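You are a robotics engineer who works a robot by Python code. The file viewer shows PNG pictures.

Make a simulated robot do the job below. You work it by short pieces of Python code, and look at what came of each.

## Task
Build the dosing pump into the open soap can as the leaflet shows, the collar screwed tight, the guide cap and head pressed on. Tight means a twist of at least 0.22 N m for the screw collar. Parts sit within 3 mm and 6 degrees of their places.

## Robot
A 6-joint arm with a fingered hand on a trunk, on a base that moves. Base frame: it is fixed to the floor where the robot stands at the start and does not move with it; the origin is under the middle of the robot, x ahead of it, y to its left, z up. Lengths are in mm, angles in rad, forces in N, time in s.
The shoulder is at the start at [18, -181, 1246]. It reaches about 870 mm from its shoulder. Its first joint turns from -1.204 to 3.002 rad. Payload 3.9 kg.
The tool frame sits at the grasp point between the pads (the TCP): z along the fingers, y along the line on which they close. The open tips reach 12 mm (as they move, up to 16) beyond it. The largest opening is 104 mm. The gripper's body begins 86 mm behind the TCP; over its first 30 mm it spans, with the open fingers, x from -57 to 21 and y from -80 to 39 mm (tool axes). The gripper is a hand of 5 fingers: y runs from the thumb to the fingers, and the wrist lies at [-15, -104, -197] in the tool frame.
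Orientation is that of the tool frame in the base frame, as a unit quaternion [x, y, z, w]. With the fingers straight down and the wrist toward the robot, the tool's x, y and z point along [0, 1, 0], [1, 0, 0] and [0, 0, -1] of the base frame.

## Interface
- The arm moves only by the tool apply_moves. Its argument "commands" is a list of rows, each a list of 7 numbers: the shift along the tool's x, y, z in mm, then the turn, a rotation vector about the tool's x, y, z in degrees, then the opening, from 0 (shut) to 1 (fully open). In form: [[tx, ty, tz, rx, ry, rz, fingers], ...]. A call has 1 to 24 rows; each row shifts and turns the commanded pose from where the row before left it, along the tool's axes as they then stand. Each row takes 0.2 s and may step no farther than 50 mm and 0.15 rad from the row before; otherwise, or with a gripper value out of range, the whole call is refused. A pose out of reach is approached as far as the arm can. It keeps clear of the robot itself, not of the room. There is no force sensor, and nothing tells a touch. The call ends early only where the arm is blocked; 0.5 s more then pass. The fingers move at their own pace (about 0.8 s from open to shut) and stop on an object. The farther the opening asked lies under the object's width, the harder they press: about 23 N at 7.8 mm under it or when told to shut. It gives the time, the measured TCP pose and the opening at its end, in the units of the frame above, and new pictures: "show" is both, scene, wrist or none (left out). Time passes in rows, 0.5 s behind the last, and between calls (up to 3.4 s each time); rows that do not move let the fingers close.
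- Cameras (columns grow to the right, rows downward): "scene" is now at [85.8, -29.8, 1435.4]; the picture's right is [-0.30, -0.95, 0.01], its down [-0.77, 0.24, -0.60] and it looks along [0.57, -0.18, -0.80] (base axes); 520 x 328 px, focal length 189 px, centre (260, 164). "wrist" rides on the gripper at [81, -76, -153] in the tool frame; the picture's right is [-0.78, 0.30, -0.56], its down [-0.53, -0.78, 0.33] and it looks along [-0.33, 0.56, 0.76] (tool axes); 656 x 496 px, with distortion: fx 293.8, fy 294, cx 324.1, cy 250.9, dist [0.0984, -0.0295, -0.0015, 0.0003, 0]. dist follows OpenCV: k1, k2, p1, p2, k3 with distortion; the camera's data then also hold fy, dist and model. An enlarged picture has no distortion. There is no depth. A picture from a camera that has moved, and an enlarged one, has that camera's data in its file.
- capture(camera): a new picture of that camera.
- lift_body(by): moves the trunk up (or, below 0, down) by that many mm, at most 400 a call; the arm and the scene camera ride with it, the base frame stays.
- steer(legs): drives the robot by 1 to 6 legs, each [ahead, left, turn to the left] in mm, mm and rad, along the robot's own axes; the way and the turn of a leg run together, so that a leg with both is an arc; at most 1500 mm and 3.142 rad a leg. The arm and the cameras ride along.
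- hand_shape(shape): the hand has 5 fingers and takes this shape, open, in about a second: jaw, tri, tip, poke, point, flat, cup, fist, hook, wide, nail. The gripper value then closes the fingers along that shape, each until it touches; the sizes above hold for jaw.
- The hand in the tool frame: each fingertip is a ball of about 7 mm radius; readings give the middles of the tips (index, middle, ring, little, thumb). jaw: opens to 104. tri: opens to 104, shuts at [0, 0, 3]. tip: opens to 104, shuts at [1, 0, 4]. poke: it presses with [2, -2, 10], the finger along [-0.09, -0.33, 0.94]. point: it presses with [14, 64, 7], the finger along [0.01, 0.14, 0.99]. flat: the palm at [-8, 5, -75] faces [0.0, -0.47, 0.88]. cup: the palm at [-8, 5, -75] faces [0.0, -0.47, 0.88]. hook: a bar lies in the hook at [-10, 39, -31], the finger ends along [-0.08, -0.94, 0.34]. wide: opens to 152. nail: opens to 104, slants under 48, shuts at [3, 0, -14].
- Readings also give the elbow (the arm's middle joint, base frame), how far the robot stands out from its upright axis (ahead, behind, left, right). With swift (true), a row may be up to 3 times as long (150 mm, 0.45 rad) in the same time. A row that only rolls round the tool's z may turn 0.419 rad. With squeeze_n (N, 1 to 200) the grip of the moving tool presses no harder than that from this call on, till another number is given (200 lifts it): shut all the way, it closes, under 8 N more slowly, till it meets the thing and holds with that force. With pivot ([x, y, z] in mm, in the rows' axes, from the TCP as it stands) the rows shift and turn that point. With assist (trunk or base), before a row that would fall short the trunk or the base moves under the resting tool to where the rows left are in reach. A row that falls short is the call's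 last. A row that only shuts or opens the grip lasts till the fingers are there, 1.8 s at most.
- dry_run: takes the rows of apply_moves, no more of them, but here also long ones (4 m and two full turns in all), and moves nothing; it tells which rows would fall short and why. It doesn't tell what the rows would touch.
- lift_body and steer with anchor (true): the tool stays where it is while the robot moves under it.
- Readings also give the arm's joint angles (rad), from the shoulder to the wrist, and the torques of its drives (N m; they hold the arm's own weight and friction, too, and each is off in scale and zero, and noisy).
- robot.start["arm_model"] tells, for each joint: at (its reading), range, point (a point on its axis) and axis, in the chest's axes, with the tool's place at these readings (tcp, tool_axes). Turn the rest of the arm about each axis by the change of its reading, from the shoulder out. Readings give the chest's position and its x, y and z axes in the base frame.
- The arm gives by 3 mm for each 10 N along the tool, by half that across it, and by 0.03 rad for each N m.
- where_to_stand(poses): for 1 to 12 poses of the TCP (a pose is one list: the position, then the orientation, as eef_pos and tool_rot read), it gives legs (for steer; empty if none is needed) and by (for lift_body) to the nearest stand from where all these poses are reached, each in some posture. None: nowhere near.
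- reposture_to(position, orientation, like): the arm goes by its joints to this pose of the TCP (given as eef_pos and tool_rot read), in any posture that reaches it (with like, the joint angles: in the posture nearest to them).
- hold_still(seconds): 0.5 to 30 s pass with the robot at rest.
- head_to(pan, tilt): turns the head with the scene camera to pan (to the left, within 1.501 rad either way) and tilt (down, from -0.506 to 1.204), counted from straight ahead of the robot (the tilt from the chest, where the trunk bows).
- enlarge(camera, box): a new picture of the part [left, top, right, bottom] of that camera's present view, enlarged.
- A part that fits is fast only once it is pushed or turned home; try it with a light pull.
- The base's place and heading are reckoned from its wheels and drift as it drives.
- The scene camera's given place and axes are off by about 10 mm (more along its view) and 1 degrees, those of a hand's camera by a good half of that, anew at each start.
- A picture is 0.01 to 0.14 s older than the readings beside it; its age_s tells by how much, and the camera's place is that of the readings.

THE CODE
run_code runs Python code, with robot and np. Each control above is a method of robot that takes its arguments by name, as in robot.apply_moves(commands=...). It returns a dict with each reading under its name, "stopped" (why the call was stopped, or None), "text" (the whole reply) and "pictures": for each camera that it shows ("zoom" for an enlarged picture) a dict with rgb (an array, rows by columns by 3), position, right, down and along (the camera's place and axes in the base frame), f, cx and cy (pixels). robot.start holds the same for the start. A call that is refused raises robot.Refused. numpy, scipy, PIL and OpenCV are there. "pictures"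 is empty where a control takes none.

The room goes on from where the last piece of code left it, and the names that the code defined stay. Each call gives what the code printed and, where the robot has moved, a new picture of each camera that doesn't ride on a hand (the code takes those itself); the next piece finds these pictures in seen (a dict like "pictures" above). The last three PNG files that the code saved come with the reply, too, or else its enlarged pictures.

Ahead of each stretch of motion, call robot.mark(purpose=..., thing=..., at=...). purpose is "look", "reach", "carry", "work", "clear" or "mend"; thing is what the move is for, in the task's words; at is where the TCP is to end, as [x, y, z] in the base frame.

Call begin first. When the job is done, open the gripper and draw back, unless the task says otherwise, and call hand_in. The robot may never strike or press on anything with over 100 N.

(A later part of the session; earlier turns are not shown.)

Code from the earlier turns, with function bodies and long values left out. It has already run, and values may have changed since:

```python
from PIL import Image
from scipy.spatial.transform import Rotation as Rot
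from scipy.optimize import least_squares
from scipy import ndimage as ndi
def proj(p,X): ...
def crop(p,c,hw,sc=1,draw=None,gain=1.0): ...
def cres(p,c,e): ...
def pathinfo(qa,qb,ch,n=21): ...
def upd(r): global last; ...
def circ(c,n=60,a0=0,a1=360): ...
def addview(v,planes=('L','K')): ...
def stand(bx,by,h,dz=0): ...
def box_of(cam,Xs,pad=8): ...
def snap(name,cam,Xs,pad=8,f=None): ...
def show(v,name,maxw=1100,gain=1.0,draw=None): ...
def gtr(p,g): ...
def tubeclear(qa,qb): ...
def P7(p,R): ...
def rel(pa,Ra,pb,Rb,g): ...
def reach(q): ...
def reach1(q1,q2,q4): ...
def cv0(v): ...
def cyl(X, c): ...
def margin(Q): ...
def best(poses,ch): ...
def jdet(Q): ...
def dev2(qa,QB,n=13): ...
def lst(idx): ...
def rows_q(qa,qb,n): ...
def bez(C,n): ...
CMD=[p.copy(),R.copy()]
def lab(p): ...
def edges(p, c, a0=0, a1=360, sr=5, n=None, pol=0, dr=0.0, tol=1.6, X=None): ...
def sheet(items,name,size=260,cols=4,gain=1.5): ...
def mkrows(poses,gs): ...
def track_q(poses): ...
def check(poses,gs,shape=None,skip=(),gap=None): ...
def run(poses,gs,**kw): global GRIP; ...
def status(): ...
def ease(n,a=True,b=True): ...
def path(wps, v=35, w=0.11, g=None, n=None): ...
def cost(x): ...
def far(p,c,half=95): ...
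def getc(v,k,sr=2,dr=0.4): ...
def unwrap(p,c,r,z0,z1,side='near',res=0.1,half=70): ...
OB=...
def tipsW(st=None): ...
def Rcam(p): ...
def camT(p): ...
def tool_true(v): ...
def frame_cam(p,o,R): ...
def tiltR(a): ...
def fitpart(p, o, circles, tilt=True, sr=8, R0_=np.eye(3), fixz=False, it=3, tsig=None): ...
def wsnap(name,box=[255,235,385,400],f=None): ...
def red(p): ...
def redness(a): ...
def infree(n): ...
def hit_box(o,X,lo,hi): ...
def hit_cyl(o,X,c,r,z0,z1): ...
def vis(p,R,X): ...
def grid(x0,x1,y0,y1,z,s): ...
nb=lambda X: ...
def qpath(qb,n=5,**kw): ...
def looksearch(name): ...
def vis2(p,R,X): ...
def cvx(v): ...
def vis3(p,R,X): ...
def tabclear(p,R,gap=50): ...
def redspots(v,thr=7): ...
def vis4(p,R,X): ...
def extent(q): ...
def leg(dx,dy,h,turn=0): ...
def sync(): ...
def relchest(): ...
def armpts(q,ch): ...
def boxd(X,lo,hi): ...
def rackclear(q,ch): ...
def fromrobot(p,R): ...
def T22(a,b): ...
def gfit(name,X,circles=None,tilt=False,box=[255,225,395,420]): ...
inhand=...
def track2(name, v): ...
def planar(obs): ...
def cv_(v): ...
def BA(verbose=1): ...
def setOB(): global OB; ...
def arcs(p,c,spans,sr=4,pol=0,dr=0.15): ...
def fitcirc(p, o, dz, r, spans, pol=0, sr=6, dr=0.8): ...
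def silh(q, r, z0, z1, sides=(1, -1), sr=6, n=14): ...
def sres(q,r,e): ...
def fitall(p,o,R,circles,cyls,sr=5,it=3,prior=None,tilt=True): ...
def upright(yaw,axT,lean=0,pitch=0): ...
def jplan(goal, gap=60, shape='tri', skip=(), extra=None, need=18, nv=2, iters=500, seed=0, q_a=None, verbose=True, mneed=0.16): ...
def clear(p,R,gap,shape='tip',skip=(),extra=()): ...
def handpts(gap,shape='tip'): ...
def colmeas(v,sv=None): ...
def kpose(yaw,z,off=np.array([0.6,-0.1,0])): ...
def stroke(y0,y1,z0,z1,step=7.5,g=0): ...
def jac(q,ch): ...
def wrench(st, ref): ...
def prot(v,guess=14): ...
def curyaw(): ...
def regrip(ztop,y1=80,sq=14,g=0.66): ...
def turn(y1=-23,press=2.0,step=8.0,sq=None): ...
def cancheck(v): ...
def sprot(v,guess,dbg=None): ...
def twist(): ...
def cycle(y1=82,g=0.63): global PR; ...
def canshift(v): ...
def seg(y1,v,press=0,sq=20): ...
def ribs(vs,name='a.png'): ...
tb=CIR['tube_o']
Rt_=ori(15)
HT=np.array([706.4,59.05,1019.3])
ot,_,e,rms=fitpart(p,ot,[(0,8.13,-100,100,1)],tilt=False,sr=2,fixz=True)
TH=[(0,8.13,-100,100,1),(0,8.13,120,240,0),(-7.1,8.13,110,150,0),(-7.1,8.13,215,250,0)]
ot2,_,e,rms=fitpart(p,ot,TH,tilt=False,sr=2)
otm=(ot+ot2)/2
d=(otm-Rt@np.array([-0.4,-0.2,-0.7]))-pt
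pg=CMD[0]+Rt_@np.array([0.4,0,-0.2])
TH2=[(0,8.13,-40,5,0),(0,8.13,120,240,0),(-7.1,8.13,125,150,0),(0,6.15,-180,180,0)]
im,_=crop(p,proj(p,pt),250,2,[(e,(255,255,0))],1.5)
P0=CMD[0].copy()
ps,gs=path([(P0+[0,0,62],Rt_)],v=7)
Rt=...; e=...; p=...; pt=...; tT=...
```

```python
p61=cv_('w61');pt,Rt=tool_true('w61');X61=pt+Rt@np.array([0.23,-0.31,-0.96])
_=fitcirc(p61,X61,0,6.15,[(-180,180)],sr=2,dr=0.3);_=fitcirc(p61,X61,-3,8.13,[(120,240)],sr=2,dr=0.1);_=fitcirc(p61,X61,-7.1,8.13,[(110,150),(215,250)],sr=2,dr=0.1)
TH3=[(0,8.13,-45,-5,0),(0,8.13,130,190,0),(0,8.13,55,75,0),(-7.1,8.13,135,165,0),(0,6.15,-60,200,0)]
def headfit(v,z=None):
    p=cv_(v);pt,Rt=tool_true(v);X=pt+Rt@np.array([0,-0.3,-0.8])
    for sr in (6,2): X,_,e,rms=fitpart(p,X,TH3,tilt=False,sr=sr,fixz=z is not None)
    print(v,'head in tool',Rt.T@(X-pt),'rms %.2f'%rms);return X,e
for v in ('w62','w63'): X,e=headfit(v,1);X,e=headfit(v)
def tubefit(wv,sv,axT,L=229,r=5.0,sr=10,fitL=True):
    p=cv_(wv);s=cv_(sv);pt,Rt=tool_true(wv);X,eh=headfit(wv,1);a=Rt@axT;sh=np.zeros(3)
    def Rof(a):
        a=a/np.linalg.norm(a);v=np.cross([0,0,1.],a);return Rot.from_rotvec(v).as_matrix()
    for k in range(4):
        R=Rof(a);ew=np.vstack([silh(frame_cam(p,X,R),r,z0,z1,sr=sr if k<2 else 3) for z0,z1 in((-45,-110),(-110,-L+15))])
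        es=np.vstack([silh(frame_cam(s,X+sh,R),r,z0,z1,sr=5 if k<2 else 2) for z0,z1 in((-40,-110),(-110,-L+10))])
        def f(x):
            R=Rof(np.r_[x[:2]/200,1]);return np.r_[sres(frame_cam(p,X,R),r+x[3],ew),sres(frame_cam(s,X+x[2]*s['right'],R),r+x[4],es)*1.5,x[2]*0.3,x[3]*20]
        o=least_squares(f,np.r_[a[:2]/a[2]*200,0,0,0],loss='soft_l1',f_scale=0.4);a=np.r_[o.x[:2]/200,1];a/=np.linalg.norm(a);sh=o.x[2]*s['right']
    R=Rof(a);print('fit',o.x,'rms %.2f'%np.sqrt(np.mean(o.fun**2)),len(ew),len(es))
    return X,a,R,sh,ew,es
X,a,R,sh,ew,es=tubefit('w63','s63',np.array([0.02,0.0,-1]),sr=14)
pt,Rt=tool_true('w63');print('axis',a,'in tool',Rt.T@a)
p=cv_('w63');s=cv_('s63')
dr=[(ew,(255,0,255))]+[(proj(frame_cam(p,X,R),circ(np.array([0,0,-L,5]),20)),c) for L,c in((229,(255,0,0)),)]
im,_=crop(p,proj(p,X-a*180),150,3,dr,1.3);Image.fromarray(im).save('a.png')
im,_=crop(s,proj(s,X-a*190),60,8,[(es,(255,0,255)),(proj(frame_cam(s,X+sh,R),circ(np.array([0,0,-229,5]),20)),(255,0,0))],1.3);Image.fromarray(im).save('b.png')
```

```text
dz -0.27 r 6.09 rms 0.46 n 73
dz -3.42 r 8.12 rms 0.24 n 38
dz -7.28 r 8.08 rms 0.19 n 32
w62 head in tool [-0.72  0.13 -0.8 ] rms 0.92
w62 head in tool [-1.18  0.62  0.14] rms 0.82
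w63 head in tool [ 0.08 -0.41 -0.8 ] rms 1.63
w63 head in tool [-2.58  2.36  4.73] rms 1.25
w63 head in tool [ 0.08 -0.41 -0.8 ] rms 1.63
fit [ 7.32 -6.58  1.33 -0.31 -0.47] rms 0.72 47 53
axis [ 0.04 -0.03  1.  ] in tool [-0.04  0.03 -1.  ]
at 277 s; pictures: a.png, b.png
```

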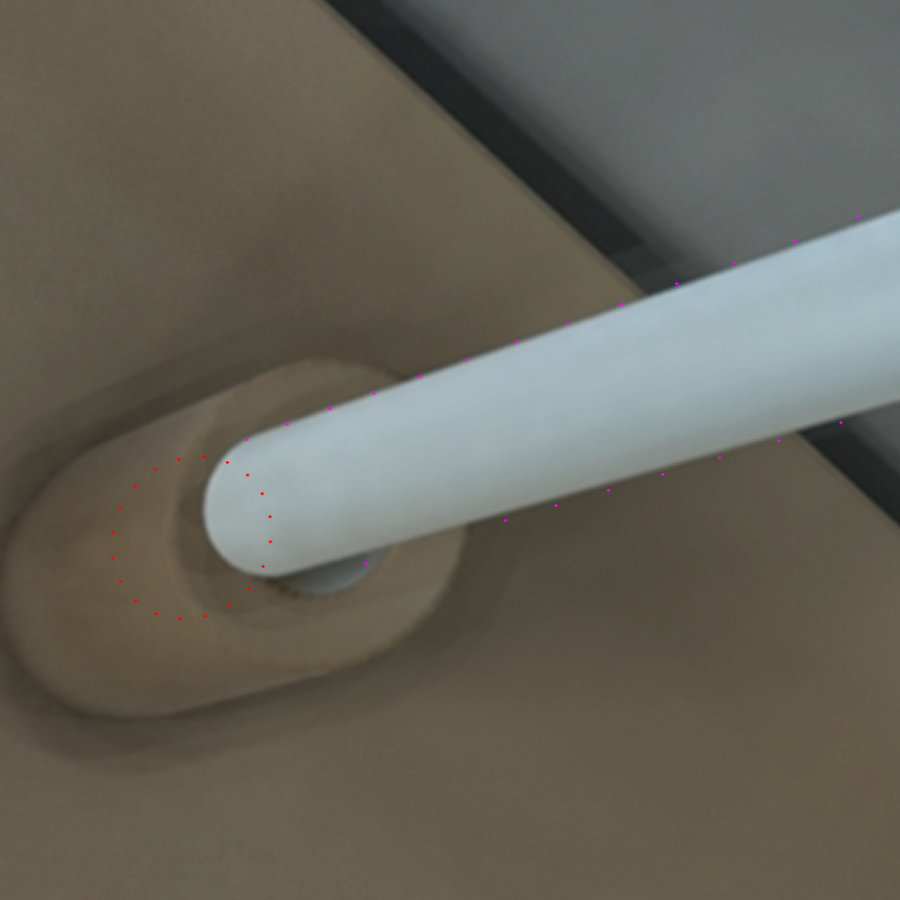

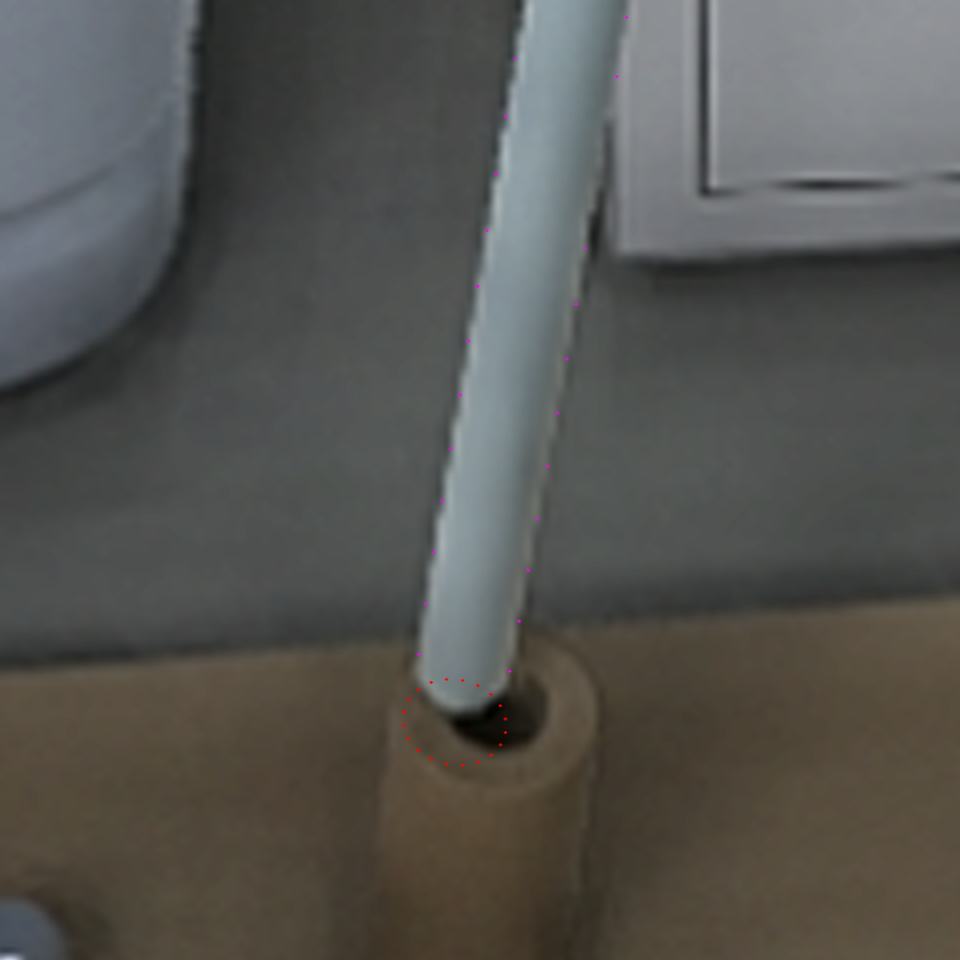

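```python
def Rof(a):
    a=np.array(a,float)/np.linalg.norm(a);v=np.cross([0,0,1.],a);return Rot.from_rotvec(v/max(np.linalg.norm(v),1e-9)*np.arcsin(np.linalg.norm(v))).as_matrix()
def silh2(q,r,z0,z1,sr=6,n=14,pol=-1):
    L=lab(q);c=q['position'];D=np.hypot(c[0],c[1]);a=np.arctan2(c[1],c[0]);out=[]
    for s in (1,-1):
        b=a+s*np.arccos(r/D);zs=np.linspace(z0,z1,n);P=np.c_[np.full(n,r*np.cos(b)),np.full(n,r*np.sin(b)),zs];u=proj(q,P);uc=proj(q,np.c_[0*zs,0*zs,zs])
        t=u[-1]-u[0];t/=np.linalg.norm(t);nr=np.array([t[1],-t[0]]);nr*=np.sign((u[0]-uc[0])@nr);ss=np.arange(-sr,sr+.01,0.25)
        Pp=u[:,None]+ss[None,:,None]*nr
        pr=sum(np.stack([ndi.map_coordinates(L[...,i],[Pp[...,1]+o*t[1],Pp[...,0]+o*t[0]],order=1,mode='nearest') for i in range(3)],-1) for o in(-2,0,2))/3
        g=np.gradient(ndi.gaussian_filter1d(pr,2,axis=1),axis=1);gm=np.linalg.norm(g,axis=2)*((np.sign(g.sum(2))==pol) if pol else 1);j=np.clip(gm.argmax(1),1,len(ss)-2);i=np.arange(n)
        sv_=ss[j]+0.125*(gm[i,j-1]-gm[i,j+1])/np.minimum(gm[i,j-1]-2*gm[i,j]+gm[i,j+1],-1e-6)
        A=np.c_[np.ones(n),np.linspace(-1,1,n)];r_=sv_-np.median(sv_)
        for _ in range(8): w=1/np.sqrt(1+(r_/0.5)**2);x=np.linalg.lstsq(A*w[:,None],sv_*w,rcond=None)[0];r_=sv_-A@x
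        out.append((u+sv_[:,None]*nr)[np.abs(r_)<1])
    return np.vstack(out)
def tubefit(wv,sv,axT,L,r=4.5,sr=16,zs=((-40,-110),(-110,-205)),topT=np.array([-0.3,-0.1,-0.8])):
    p=cv_(wv);s=cv_(sv);pt,Rt=tool_true(wv);X=pt+Rt@topT;a=Rt@axT;sh=np.zeros(3);dX=np.zeros(3)
    for k in range(5):
        R=Rof(a);ew=np.vstack([silh2(frame_cam(p,X+dX,R),r,z0,z1,sr=sr if k<2 else 3) for z0,z1 in((-30,-100),(-100,-205))])
        es=np.vstack([silh2(frame_cam(s,X+dX+sh,R),r,z0,z1,sr=5 if k<2 else 2) for z0,z1 in zs])
        def f(x):
            R=Rof(np.r_[x[:2]/200,1]);d=np.r_[x[5:7],0];return np.r_[sres(frame_cam(p,X+d,R),r+x[3],ew),sres(frame_cam(s,X+d+x[2]*s['right'],R),r+x[4],es)*1.5,x[2]*0.3,x[3]*2,x[5:7]*2]
        o=least_squares(f,np.r_[a[:2]/a[2]*200,0,0,0,0,0],loss='soft_l1',f_scale=0.4);a=np.r_[o.x[:2]/200,1];a/=np.linalg.norm(a);sh=o.x[2]*s['right'];dX=np.r_[o.x[5:7],0]
    R=Rof(a);print('fit',o.x,'rms %.2f'%np.sqrt(np.mean(o.fun**2)),len(ew),len(es),'axis',a.round(4).tolist(),'in tool',(Rt.T@a).round(4).tolist())
    return X+dX,a,R,sh,ew,es
X,a,R,sh,ew,es=tubefit('w63','s63',np.array([-0.03,0.015,-1]),222)
dr=[(ew,(255,0,255))]+[(proj(frame_cam(p,X,R),circ(np.array([0,0,-L,4.5]),20)),c) for L,c in((220,(255,0,0)),(226,(0,255,0)))]
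im,_=crop(p,proj(p,X-a*180),150,3,dr,1.3);Image.fromarray(im).save('a.png')
im,_=crop(s,proj(s,X-a*190),60,8,[(es,(255,0,255))]+[(proj(frame_cam(s,X+sh,R),circ(np.array([0,0,-L,4.5]),20)),c) for L,c in((220,(255,0,0)),(226,(0,255,0)))],1.3);Image.fromarray(im).save('b.png')
ims=[crop(cv_(v),proj(cv_(v),tool_true(v)[0]),130,3,[],1.5)[0] for v in('w62','w63')];Image.fromarray(np.hstack(ims)).save('c.png')
```

```text
fit [ 2.9  -5.   -0.81  0.04 -0.74 -0.18 -0.71] rms 0.78 54 50 axis [0.0145, -0.025, 0.9996] in tool [-0.0253, 0.011, -0.9996]
at 277 s; pictures: a.png, b.png, c.png
```

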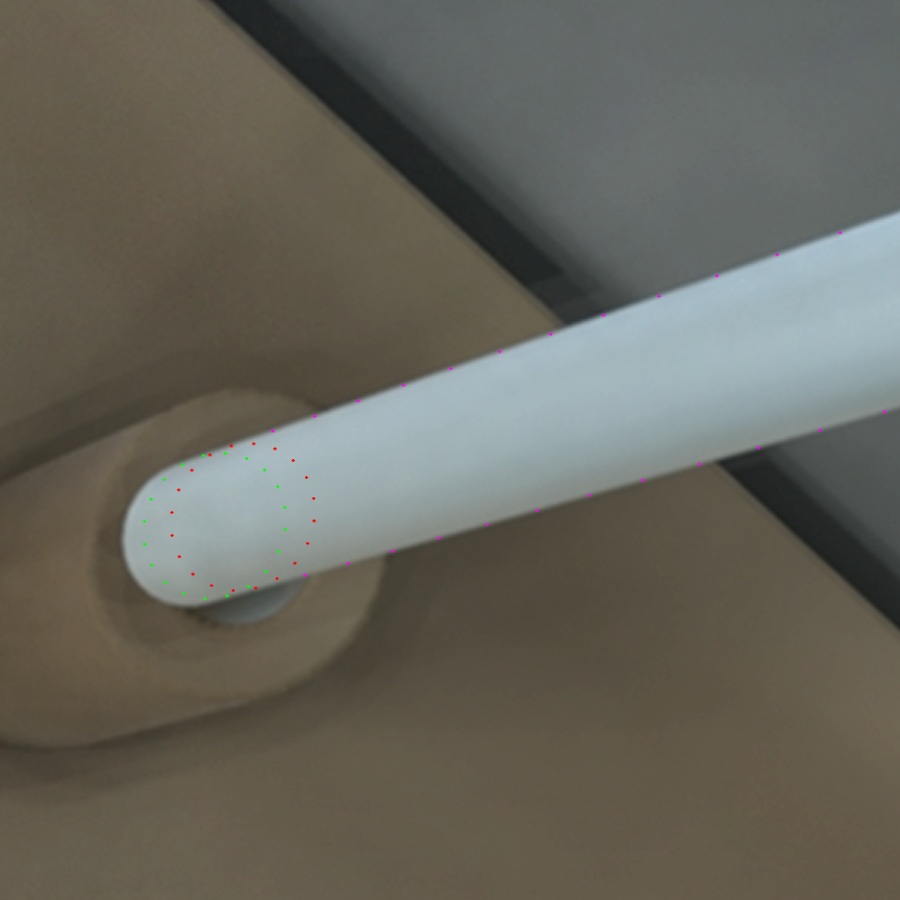

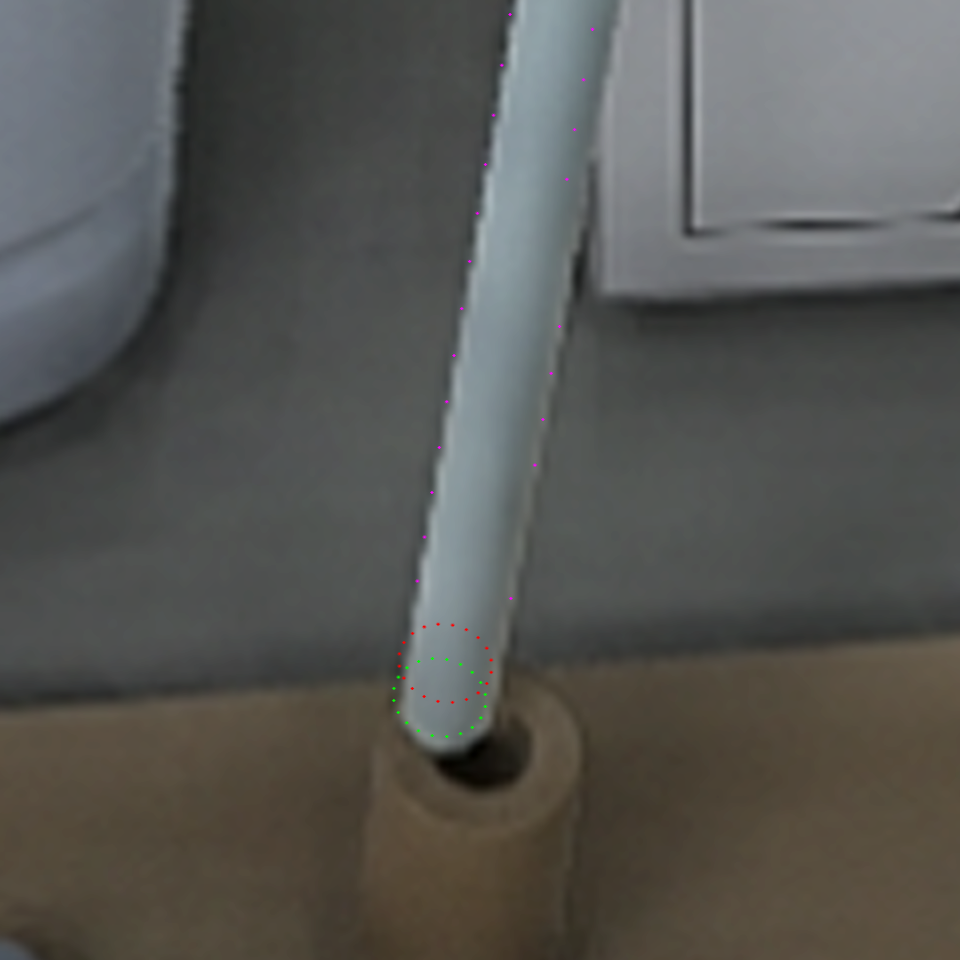

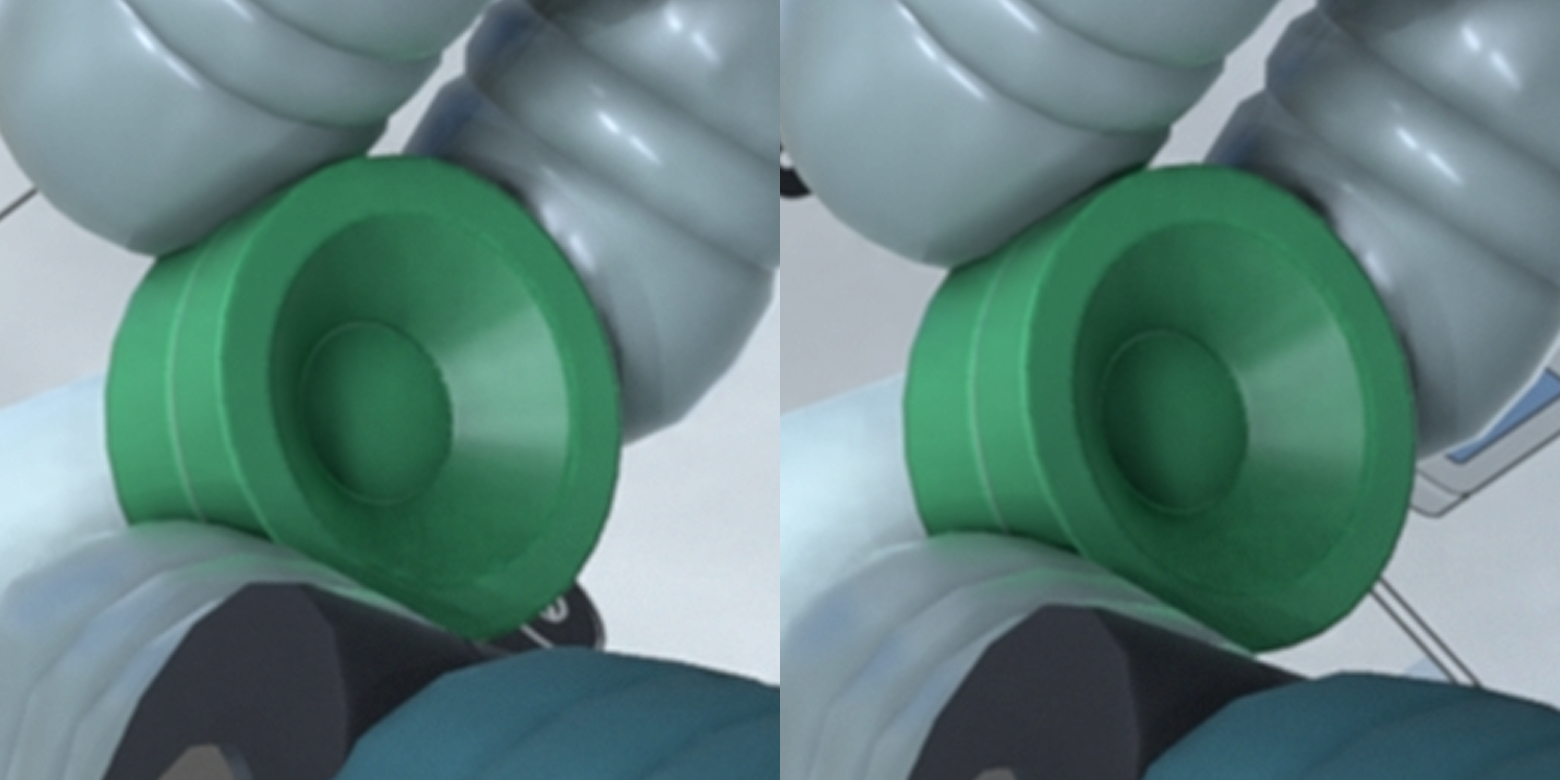

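```python
OB.pop('tube',None);TL=229.6
axT=np.array([-0.027,0.013,-1]);axT/=np.linalg.norm(axT);topT=np.array([-0.8,-0.3,-0.8])
HELD=np.array([np.r_[topT-axT*l,4.6] for l in np.linspace(15,TL-4,16)])
Ru=upright(38,axT);pgoal=np.r_[HT[:2],HT[2]+TL+16]-Ru@topT-[-1.5,0,2.5]*np.array([1,1,1]);print(pgoal)
def tiltcost(F): return sum(max(0,np.degrees(np.arccos((f[1]@axT)[2]))-6)*6 for f in F)
res=[]
for sd in range(2):
    w=jplan((pgoal,Ru),gap=9,need=24,iters=500,mneed=0.12,nv=2,extra=tiltcost,seed=sd);res.append(w)
    for a_,b in w: print(a_,np.degrees(np.arctan2(b[1,1],b[0,1])).round(),(b@axT).round(2),a_+b@(topT-axT*TL))
```

```text
[ 707.67   59.85 1261.58]
code168:5: RuntimeWarning: invalid value encountered in arccos
  def tiltcost(F): return sum(max(0,np.degrees(np.arccos((f[1]@axT)[2]))-6)*6 for f in F)
len 458 ang 40 clear 24.0 margin 0.17 extra 0.8 elbow ymin -381
[ 604.72 -124.82 1015.2 ] 10.0 [-0.02 -0.    1.  ] [ 608.95 -124.99  786.45]
[ 638.76 -125.46 1034.2 ] 8.0 [-0.02  0.01  1.  ] [ 643.83 -128.64  805.49]
[ 675.65 -120.58 1070.97] 9.0 [-0.03  0.03  1.  ] [ 682.75 -129.12  842.46]
[ 711.2  -116.93 1127.24] 11.0 [-0.05  0.07  1.  ] [ 723.47 -133.01  899.35]
[ 733.21 -105.24 1183.71] 16.0 [-0.07  0.08  0.99] [ 748.79 -124.88  956.3 ]
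[ 738.21  -69.49 1221.69] 22.0 [-0.06  0.07  1.  ] [752.   -85.29 993.87]
[ 728.94  -10.   1243.45] 29.0 [-0.03  0.03  1.  ] [ 736.67  -17.89 1014.93]
[ 707.67   59.85 1261.58] 38.0 [-0. -0.  1.] [ 707.9    59.05 1032.8 ]
len 420 ang 41 clear 23.6 margin 0.12 extra 68.6 elbow ymin -381
[ 564.43 -106.7  1021.67] 15.0 [0.01 0.03 1.  ] [ 563.09 -115.09  793.04]
[ 567.63  -98.27 1043.68] 15.0 [-0.    0.06  1.  ] [ 567.57 -112.33  815.33]
[ 578.09  -72.5  1065.73] 16.0 [0.01 0.02 1.  ] [576.09 -77.33 837.  ]
[ 594.11  -14.46 1095.57] 20.0 [ 0.04 -0.08  1.  ] [586.02   3.12 867.6 ]
[ 610.5   57.4 1143. ] 28.0 [ 0.06 -0.15  0.99] [597.01  91.77 917.21]
[ 633.07   98.62 1193.23] 35.0 [ 0.05 -0.15  0.99] [621.29 131.32 967.1 ]
[ 668.5    94.6  1231.39] 38.0 [ 0.02 -0.08  1.  ] [ 663.39  112.52 1003.37]
[ 707.67   59.85 1261.58] 38.0 [-0. -0.  1.] [ 707.9    59.05 1032.8 ]
at 277 s; pictures: none, as the robot has not moved
```

```python
def tiltcost(F): return sum(max(0,np.degrees(np.arccos(min(1,(f[1]@axT)[2])))-12)*8 for f in F)
res=[]
for sd in range(2,5):
    w=jplan((pgoal,Ru),gap=9,need=38,iters=550,mneed=0.15,nv=2,extra=tiltcost,seed=sd);res.append(w)
    for a_,b in w: print(a_,np.degrees(np.arctan2(b[1,1],b[0,1])).round(),(b@axT).round(2),a_+b@(topT-axT*TL),'%.0f %s'%clear(a_,b,9,'tri'))
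```

```text
len 509 ang 78 clear 36.7 margin 0.19 extra 30.9 elbow ymin -382
[ 592.69 -158.4  1027.45] 4.0 [0.  0.1 1. ] [ 591.5  -180.95  799.78] 72 th
[ 618.76 -192.51 1067.79] -4.0 [-0.03  0.18  0.98] [ 625.24 -233.52  842.8 ] 92 leaflet
[ 641.8  -200.69 1113.28] -6.0 [-0.08  0.19  0.98] [ 658.82 -245.89  889.64] 85 leaflet
[ 665.43 -177.65 1159.19] 1.0 [-0.14  0.15  0.98] [ 697.68 -212.73  935.42] 75 leaflet
[ 691.36 -134.82 1204.2 ] 11.0 [-0.22  0.08  0.97] [ 740.9  -153.87  981.65] 61 leaflet
[ 713.69  -84.68 1234.27] 20.0 [-0.23  0.02  0.97] [ 765.25  -89.29 1011.41] 50 handle
[ 722.56  -21.3  1246.52] 27.0 [-0.13 -0.02  0.99] [ 753.4   -17.66 1019.85] 39 handle
[ 707.67   59.85 1261.58] 38.0 [-0. -0.  1.] [ 707.9    59.05 1032.8 ] 12 hous
len 465 ang 41 clear 37.9 margin 0.20 extra 0.0 elbow ymin -381
[ 593.65 -118.15 1040.42] 13.0 [-0.02  0.05  1.  ] [ 597.58 -131.07  812.03] 56 can
[ 616.34 -118.25 1083.62] 13.0 [-0.03  0.1   0.99] [ 622.17 -141.35  856.07] 45 can
[ 644.86 -116.23 1133.22] 15.0 [-0.05  0.11  0.99] [ 656.9  -141.64  906.16] 38 can
[ 680.88 -116.74 1187.27] 18.0 [-0.11  0.09  0.99] [ 706.53 -137.23  960.85] 38 handle
[ 712.96 -112.55 1231.53] 21.0 [-0.16  0.04  0.99] [ 750.48 -123.6  1006.11] 52 handle
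[ 731.08  -84.16 1251.45] 25.0 [-0.16  0.    0.99] [ 767.06  -85.51 1025.51] 57 handle
[ 730.21  -22.74 1254.93] 30.0 [-0.09 -0.02  1.  ] [ 750.65  -19.12 1027.09] 41 handle
[ 707.67   59.85 1261.58] 38.0 [-0. -0.  1.] [ 707.9    59.05 1032.8 ] 12 hous
len 661 ang 53 clear 38.2 margin 0.15 extra 0.0 elbow ymin -381
[513.23 -93.05 983.54] 18.0 [0.13 0.02 0.99] [483.85 -99.56 756.75] 63 spring
[501.1  -80.59 989.45] 21.0 [0.18 0.08 0.98] [459.43 -99.12 765.26] 75 spring
[ 559.43  -84.42 1027.84] 22.0 [0.16 0.13 0.98] [ 523.25 -114.19  803.9 ] 56 th
[ 658.12 -114.69 1116.41] 18.0 [0.1  0.12 0.99] [ 635.17 -143.12  890.56] 38 can
[ 720.71 -147.83 1213.75] 15.0 [0.06 0.04 1.  ] [ 707.16 -157.87  985.59] 61 handle
[ 740.63 -126.06 1263.42] 19.0 [ 0.04 -0.02  1.  ] [ 731.53 -122.65 1034.84] 59 wall
[ 736.55  -44.54 1271.25] 28.0 [ 0.02 -0.01  1.  ] [ 731.06  -42.43 1042.54] 42 handle
[ 707.67   59.85 1261.58] 38.0 [-0. -0.  1.] [ 707.9    59.05 1032.8 ] 12 hous
at 277 s; pictures: none, as the robot has not moved
```

```python
w=[(a_+[0,0,dz],b) for (a_,b),dz in zip(res[1],(0,0,0,0,2,8,14,2))]
ps,gs=path(w,v=24,w=0.06);ok=check(ps,gs,gap=9);print([round(clear(a_,b,9,'tri')[0]) for a_,b in ps]);Q,_=track_q(ps);print(np.abs(np.diff(Q,axis=0)).max(1))
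if ok and len(ps)<=24:
    robot.mark(purpose='carry',thing='dip tube',at=[HT[0],HT[1],1033]);run(ps,gs)
    p=wsnap('w64',[150,235,385,420]);show('w64','a.png',gain=1.3,draw=[(proj(p,circ(np.r_[HT,12.05])),(255,0,255))])
    snap('s64','scene',[HT+[0,0,240],HT-[0,0,50]],14);show('s64','b.png',gain=1.4)
```

```text
rows 22 maxstep 26.0 mm 0.046 rad ikerr 0.0 margin 0.14 dq 0.12 clear 14.2 hous @21 qend [ 1.13  0.3   1.39  0.33 -1.87 -0.15]
dry: every row is in reach
[18, 31, 52, 52, 46, 42, 38, 38, 38, 39, 38, 42, 54, 61, 59, 56, 52, 49, 38, 21, 16, 14]
[0.05 0.09 0.11 0.11 0.09 0.09 0.09 0.07 0.08 0.08 0.09 0.08 0.12 0.07 0.07 0.07 0.06 0.06 0.05 0.03 0.02]
t 282.6 tcp [ 706.9   61.7 1267.2] err [-0.77  1.85  3.62] roterr [-0.3  -0.11 -0.21] gap 8.0 tips [9.0, 7.7, 4.3] [-7.7, 9.3, 3.8] [0.8, -14.7, 3.8] 
  q [1.138, 0.297, 0.0, 1.405, 0.323, -1.894, -0.15] tq [17.59, 3.37, -0.13, 6.9, -0.21, 0.96, -0.1] chest [-14.5, 22.9, 1339.3]
w64 scale 0.7930785868781542
s64 scale 1
at 283 s; pictures: scene, a.png, b.png
```

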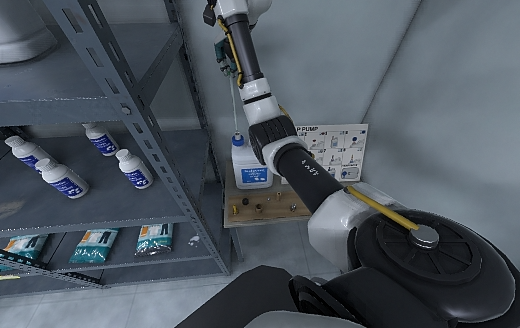

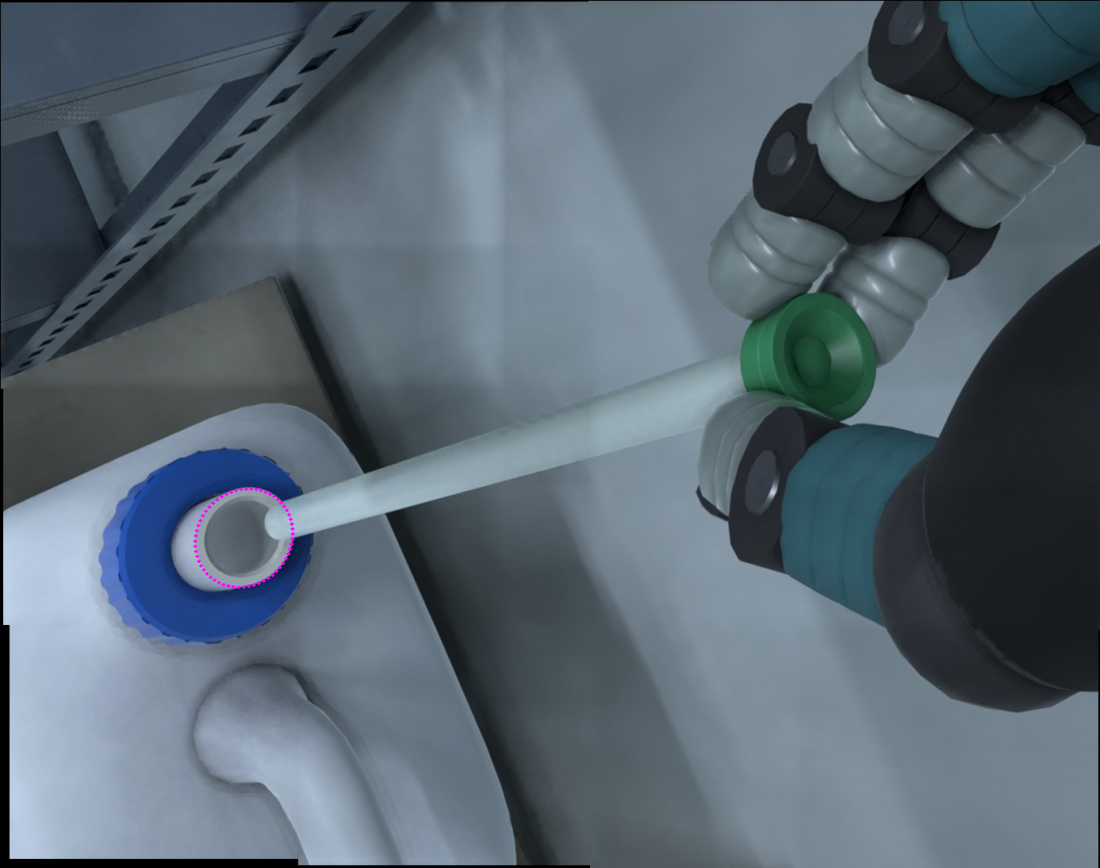

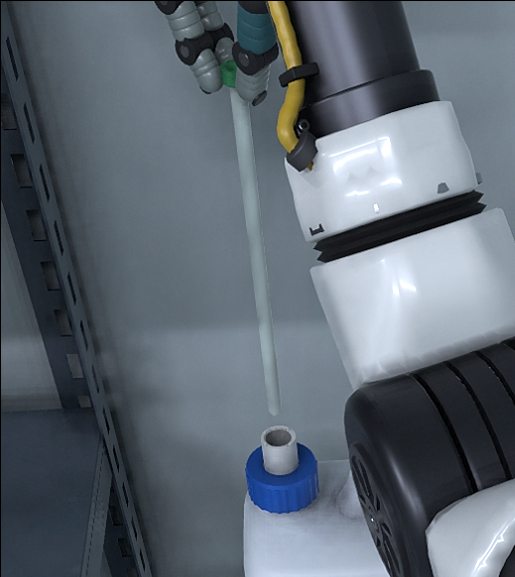

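```python
p=cv_('w64');s=cv_('s64');pt,Rt=tool_true('w64');X=pt+Rt@topT
def tipfit(p,X,a,L=TL):
    R=Rof(a)
    for k in range(3):
        q=frame_cam(p,X,R);e=arcs(q,np.array([0,0,-L,4.5]),[(95,265)],sr=12 if k==0 else 3,pol=-1,dr=0.1)
        o=least_squares(lambda x:cres(frame_cam(p,X,Rof(np.r_[x/200,1])),np.array([0,0,-L,4.5]),e),a[:2]/a[2]*200,loss='soft_l1',f_scale=0.4)
        a=np.r_[o.x/200,1];a/=np.linalg.norm(a);R=Rof(a)
    return a,e
a63,e=tipfit(cv_('w63'),tool_true('w63')[0]+tool_true('w63')[1]@topT,tool_true('w63')[1]@axT);print('w63',(tool_true('w63')[1].T@a63).round(4).tolist())
a,e=tipfit(p,X,Rt@np.array([-0.02,0.008,-1]));print('axis',a.round(4).tolist(),'in tool',(Rt.T@a).round(4).tolist(),'top',X,'tip',X-a*TL)
oh,_,eh,rms=fitpart(p,HT,[(0,12.05,40,320,0),(-1.0,9.02,60,300,1)],tilt=False,sr=4,fixz=True);print(oh,rms)
im,_=crop(p,proj(p,HT+[0,0,8]),110,4.5,[(e,(255,0,0)),(eh,(255,0,255))],1.2);Image.fromarray(im).save('a.png')
dr=[(proj(frame_cam(s,X,Rof(a)),circ(np.array([0,0,-L,4.5]),16)),(255,0,0)) for L in (20,120,TL)]+[(proj(s,circ(np.r_[oh,12.05],30)),(255,0,255))]
im,_=crop(s,proj(s,HT+[0,0,115]),210,2.5,dr,1.4);Image.fromarray(im[:,330:720]).save('b.png')
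```

```text
w63 [-0.0255, 0.0128, -0.9996]
axis [-0.0128, 0.002, 0.9999] in tool [-0.0225, 0.0008, -0.9997] top [ 707.7    59.8  1268.33] tip [ 710.64   59.34 1038.74]
[ 706.6    59.25 1019.3 ] 1.5942640941904673
at 283 s; pictures: a.png, b.png
```

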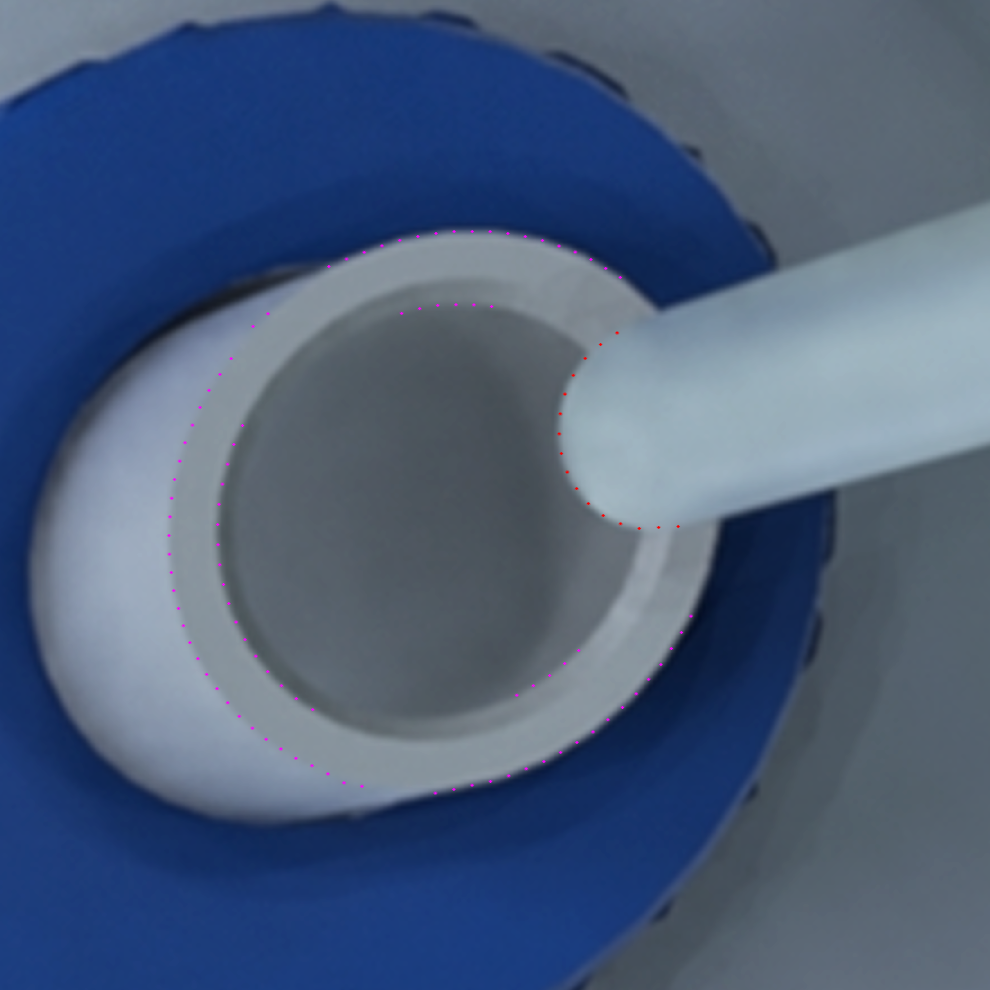

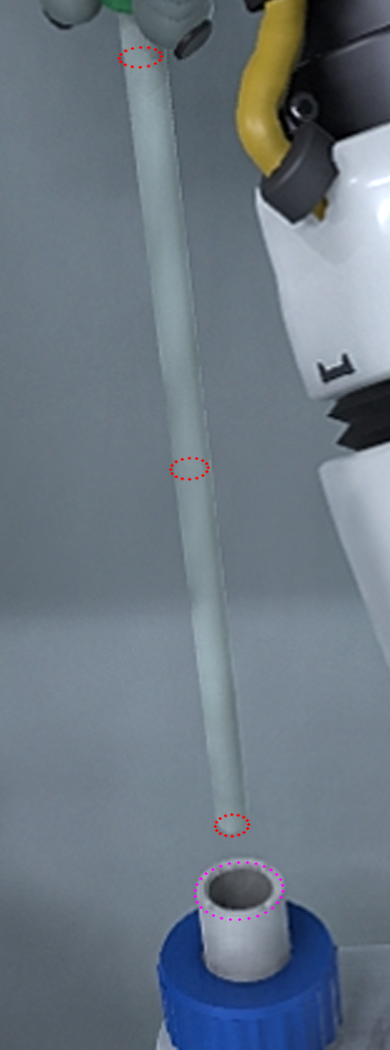

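```python
def corrected(Xtop,a,target,pt):
    # commanded pose that puts the held part's top at target with its axis upright
    dR=Rof(a).T;Rn_=dR@CMD[1];return CMD[0]+(np.array(target)-(pt+dR@(Xtop-pt))),Rn_
p1,R1=corrected(X,a,np.r_[706.55,59.2,X[2]-9],pt)
p2=p1+[0,0.5,-84]
ps,gs=path([(p1,R1),(p1+[0,0.1,-20],R1),(p2,R1)],v=10,w=0.004)
print(np.array([q[0] for q in ps]))
if check(ps,gs,gap=9,skip=('hous','can')): run(ps,gs)
p=wsnap('w65',[170,235,385,420]);snap('s65','scene',[HT+[0,0,160],HT-[0,0,50]],14);s=cv_('s65')
pt,Rt=tool_true('w65');X=pt+Rt@topT;print(X)
show('w65','a.png',gain=1.3,draw=[(proj(p,circ(np.r_[HT,12.05])),(255,0,255))]);show('s65','b.png',gain=1.4)
```

```text
[[ 707.45   59.74 1263.42]
 [ 707.13   59.56 1262.52]
 [ 706.76   59.38 1260.12]
 [ 706.52   59.27 1256.24]
 [ 706.5    59.27 1249.94]
 [ 706.5    59.34 1238.68]
 [ 706.5    59.39 1228.4 ]
 [ 706.5    59.45 1218.43]
 [ 706.5    59.51 1208.46]
 [ 706.5    59.57 1198.49]
 [ 706.5    59.63 1188.53]
 [ 706.5    59.69 1179.89]
 [ 706.5    59.73 1173.91]
 [ 706.5    59.76 1170.59]]
rows 14 maxstep 11.3 mm 0.004 rad ikerr 0.0 margin 0.12 dq 0.03 clear 39.4 handle @11 qend [ 0.91  0.33  1.48  0.38 -1.74 -0.13]
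dry: every row is in reach
t 285.8 tcp [ 705.6   59.5 1173.4] err [-0.9  -0.26  2.81] roterr [-0.26 -0.28 -0.11] gap 8.0 tips [9.0, 7.7, 4.3] [-7.7, 9.3, 3.8] [0.8, -14.7, 3.8] 
  q [0.911, 0.321, 0.0, 1.487, 0.367, -1.754, -0.127] tq [16.99, 5.16, -0.15, 7.43, -0.28, 1.13, -0.14] chest [-14.7, 22.6, 1339.3]
[ 707.02   57.23 1175.4 ]
w65 scale 0.8641005498821681
s65 scale 1
at 286 s; pictures: scene, a.png, b.png
```

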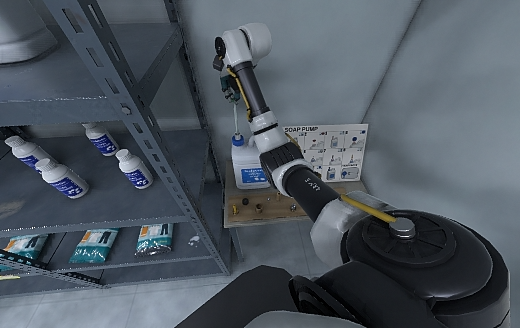

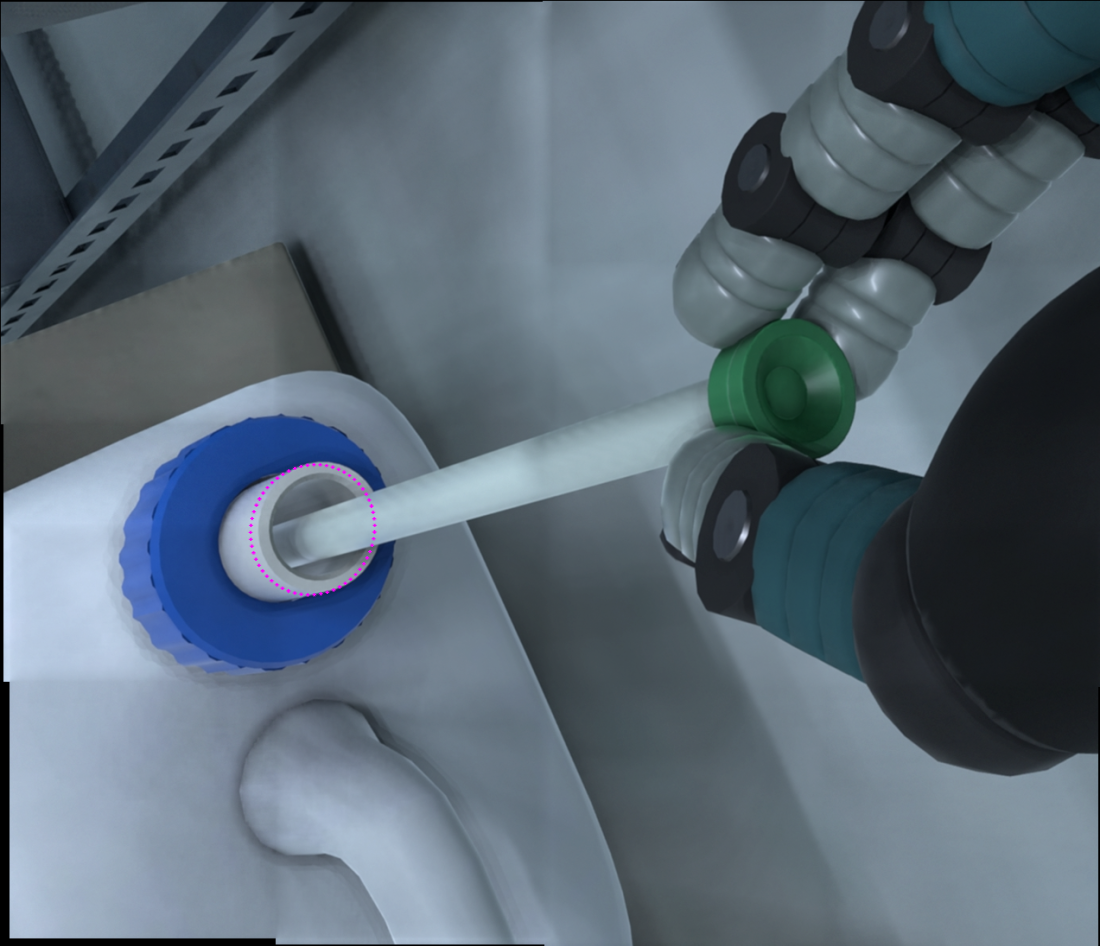

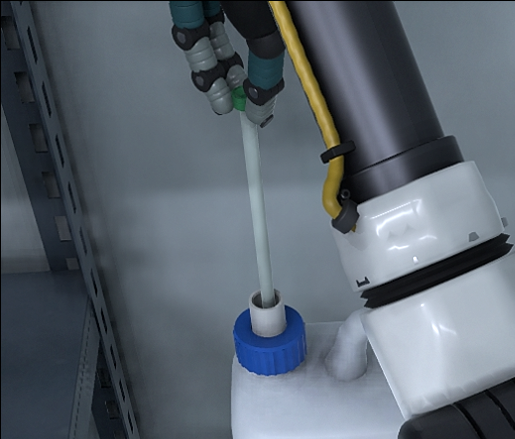

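```python
def silfit(v,aT,r=None,l1=150):
    p=cv_(v);pt,Rt=tool_true(v);X=pt+Rt@topT;a=Rt@aT
    for k in range(3):
        q=frame_cam(p,X,Rof(a));e=np.vstack([silh2(q,4.53,z0,z1,sr=5 if k==0 else 2.5,n=25) for z0,z1 in((-30,-70),(-70,-110),(-110,-l1))])
        f=lambda x:np.r_[sres(frame_cam(p,X+np.r_[x[2:4],0],Rof(np.r_[x[:2]/200,1])),(r or 4.53+x[4]),e),x[2:4]*1.0,(x[:2]-(Rt@aT)[:2]*200)*(0.05 if r else 5),x[4]*1e-2]
        o=least_squares(f,np.r_[a[:2]*200,0,0,0],loss='soft_l1',f_scale=0.3);a=np.r_[o.x[:2]/200,1];a/=np.linalg.norm(a)
    print(v,o.x,'n',len(e),'in tool',(Rt.T@a).round(4).tolist());return X+np.r_[o.x[2:4],0],a,e
aT64=np.array([-0.0225,0.0008,-0.9997])
silfit('w63',np.array([-0.0255,0.0128,-0.9996]),l1=205);silfit('w64',aT64,l1=205);silfit('w65',aT64)
silfit('w64',aT64,r=4.53,l1=150)
X2,a2,e=silfit('w65',aT64,r=4.53)
oh,_,eh,rms=fitpart(p,HT,[(0,12.05,35,130,0),(0,12.05,230,325,0),(0,12.05,130,230,0)],tilt=False,sr=4,fixz=True);print('housing',oh,rms)
a=Rt@aT64
for XX,aa in((X,a),(X2,a2)): print(aa.round(4).tolist(),'offset at top',(XX-aa*(XX[2]-1019.3))[:2]-oh[:2],'at tip',(XX-aa*TL)[:2]-oh[:2],'top',XX[:2]-oh[:2])
im,_=crop(p,proj(p,HT+[0,0,20]),170,3,[(e,(255,0,0)),(eh,(255,0,255))],1.2);Image.fromarray(im).save('a.png')
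im,_=crop(s,proj(s,HT+[0,0,10]),50,9,[],1.3);Image.fromarray(im).save('b.png')
```

```text
w63 [ 3.27 -5.05 -0.05 -0.08 -0.04] n 140 in tool [-0.026, 0.0128, -0.9996]
w64 [-2.53  0.3  -0.02 -0.09 -0.04] n 134 in tool [-0.023, 0.0006, -0.9997]
w65 [-0.68 -0.12 -0.01 -0.05 -0.03] n 147 in tool [-0.0218, 0.0014, -0.9998]
w64 [-7.05  1.47 -2.6   0.6   0.  ] n 139 in tool [-0.0045, -0.0137, -0.9999]
w65 [-0.67 -0.12  0.68 -0.17  0.  ] n 147 in tool [-0.0218, 0.0015, -0.9998]
housing [ 707.92   58.85 1019.3 ] 0.24789167873183277
[-0.0035, -0.0015, 0.9999] offset at top [-0.35 -1.38] at tip [-0.1  -1.27] top [-0.9  -1.62]
[-0.0034, -0.0006, 1.0] offset at top [ 0.31 -1.7 ] at tip [ 0.56 -1.65] top [-0.22 -1.79]
at 286 s; pictures: a.png, b.png
```

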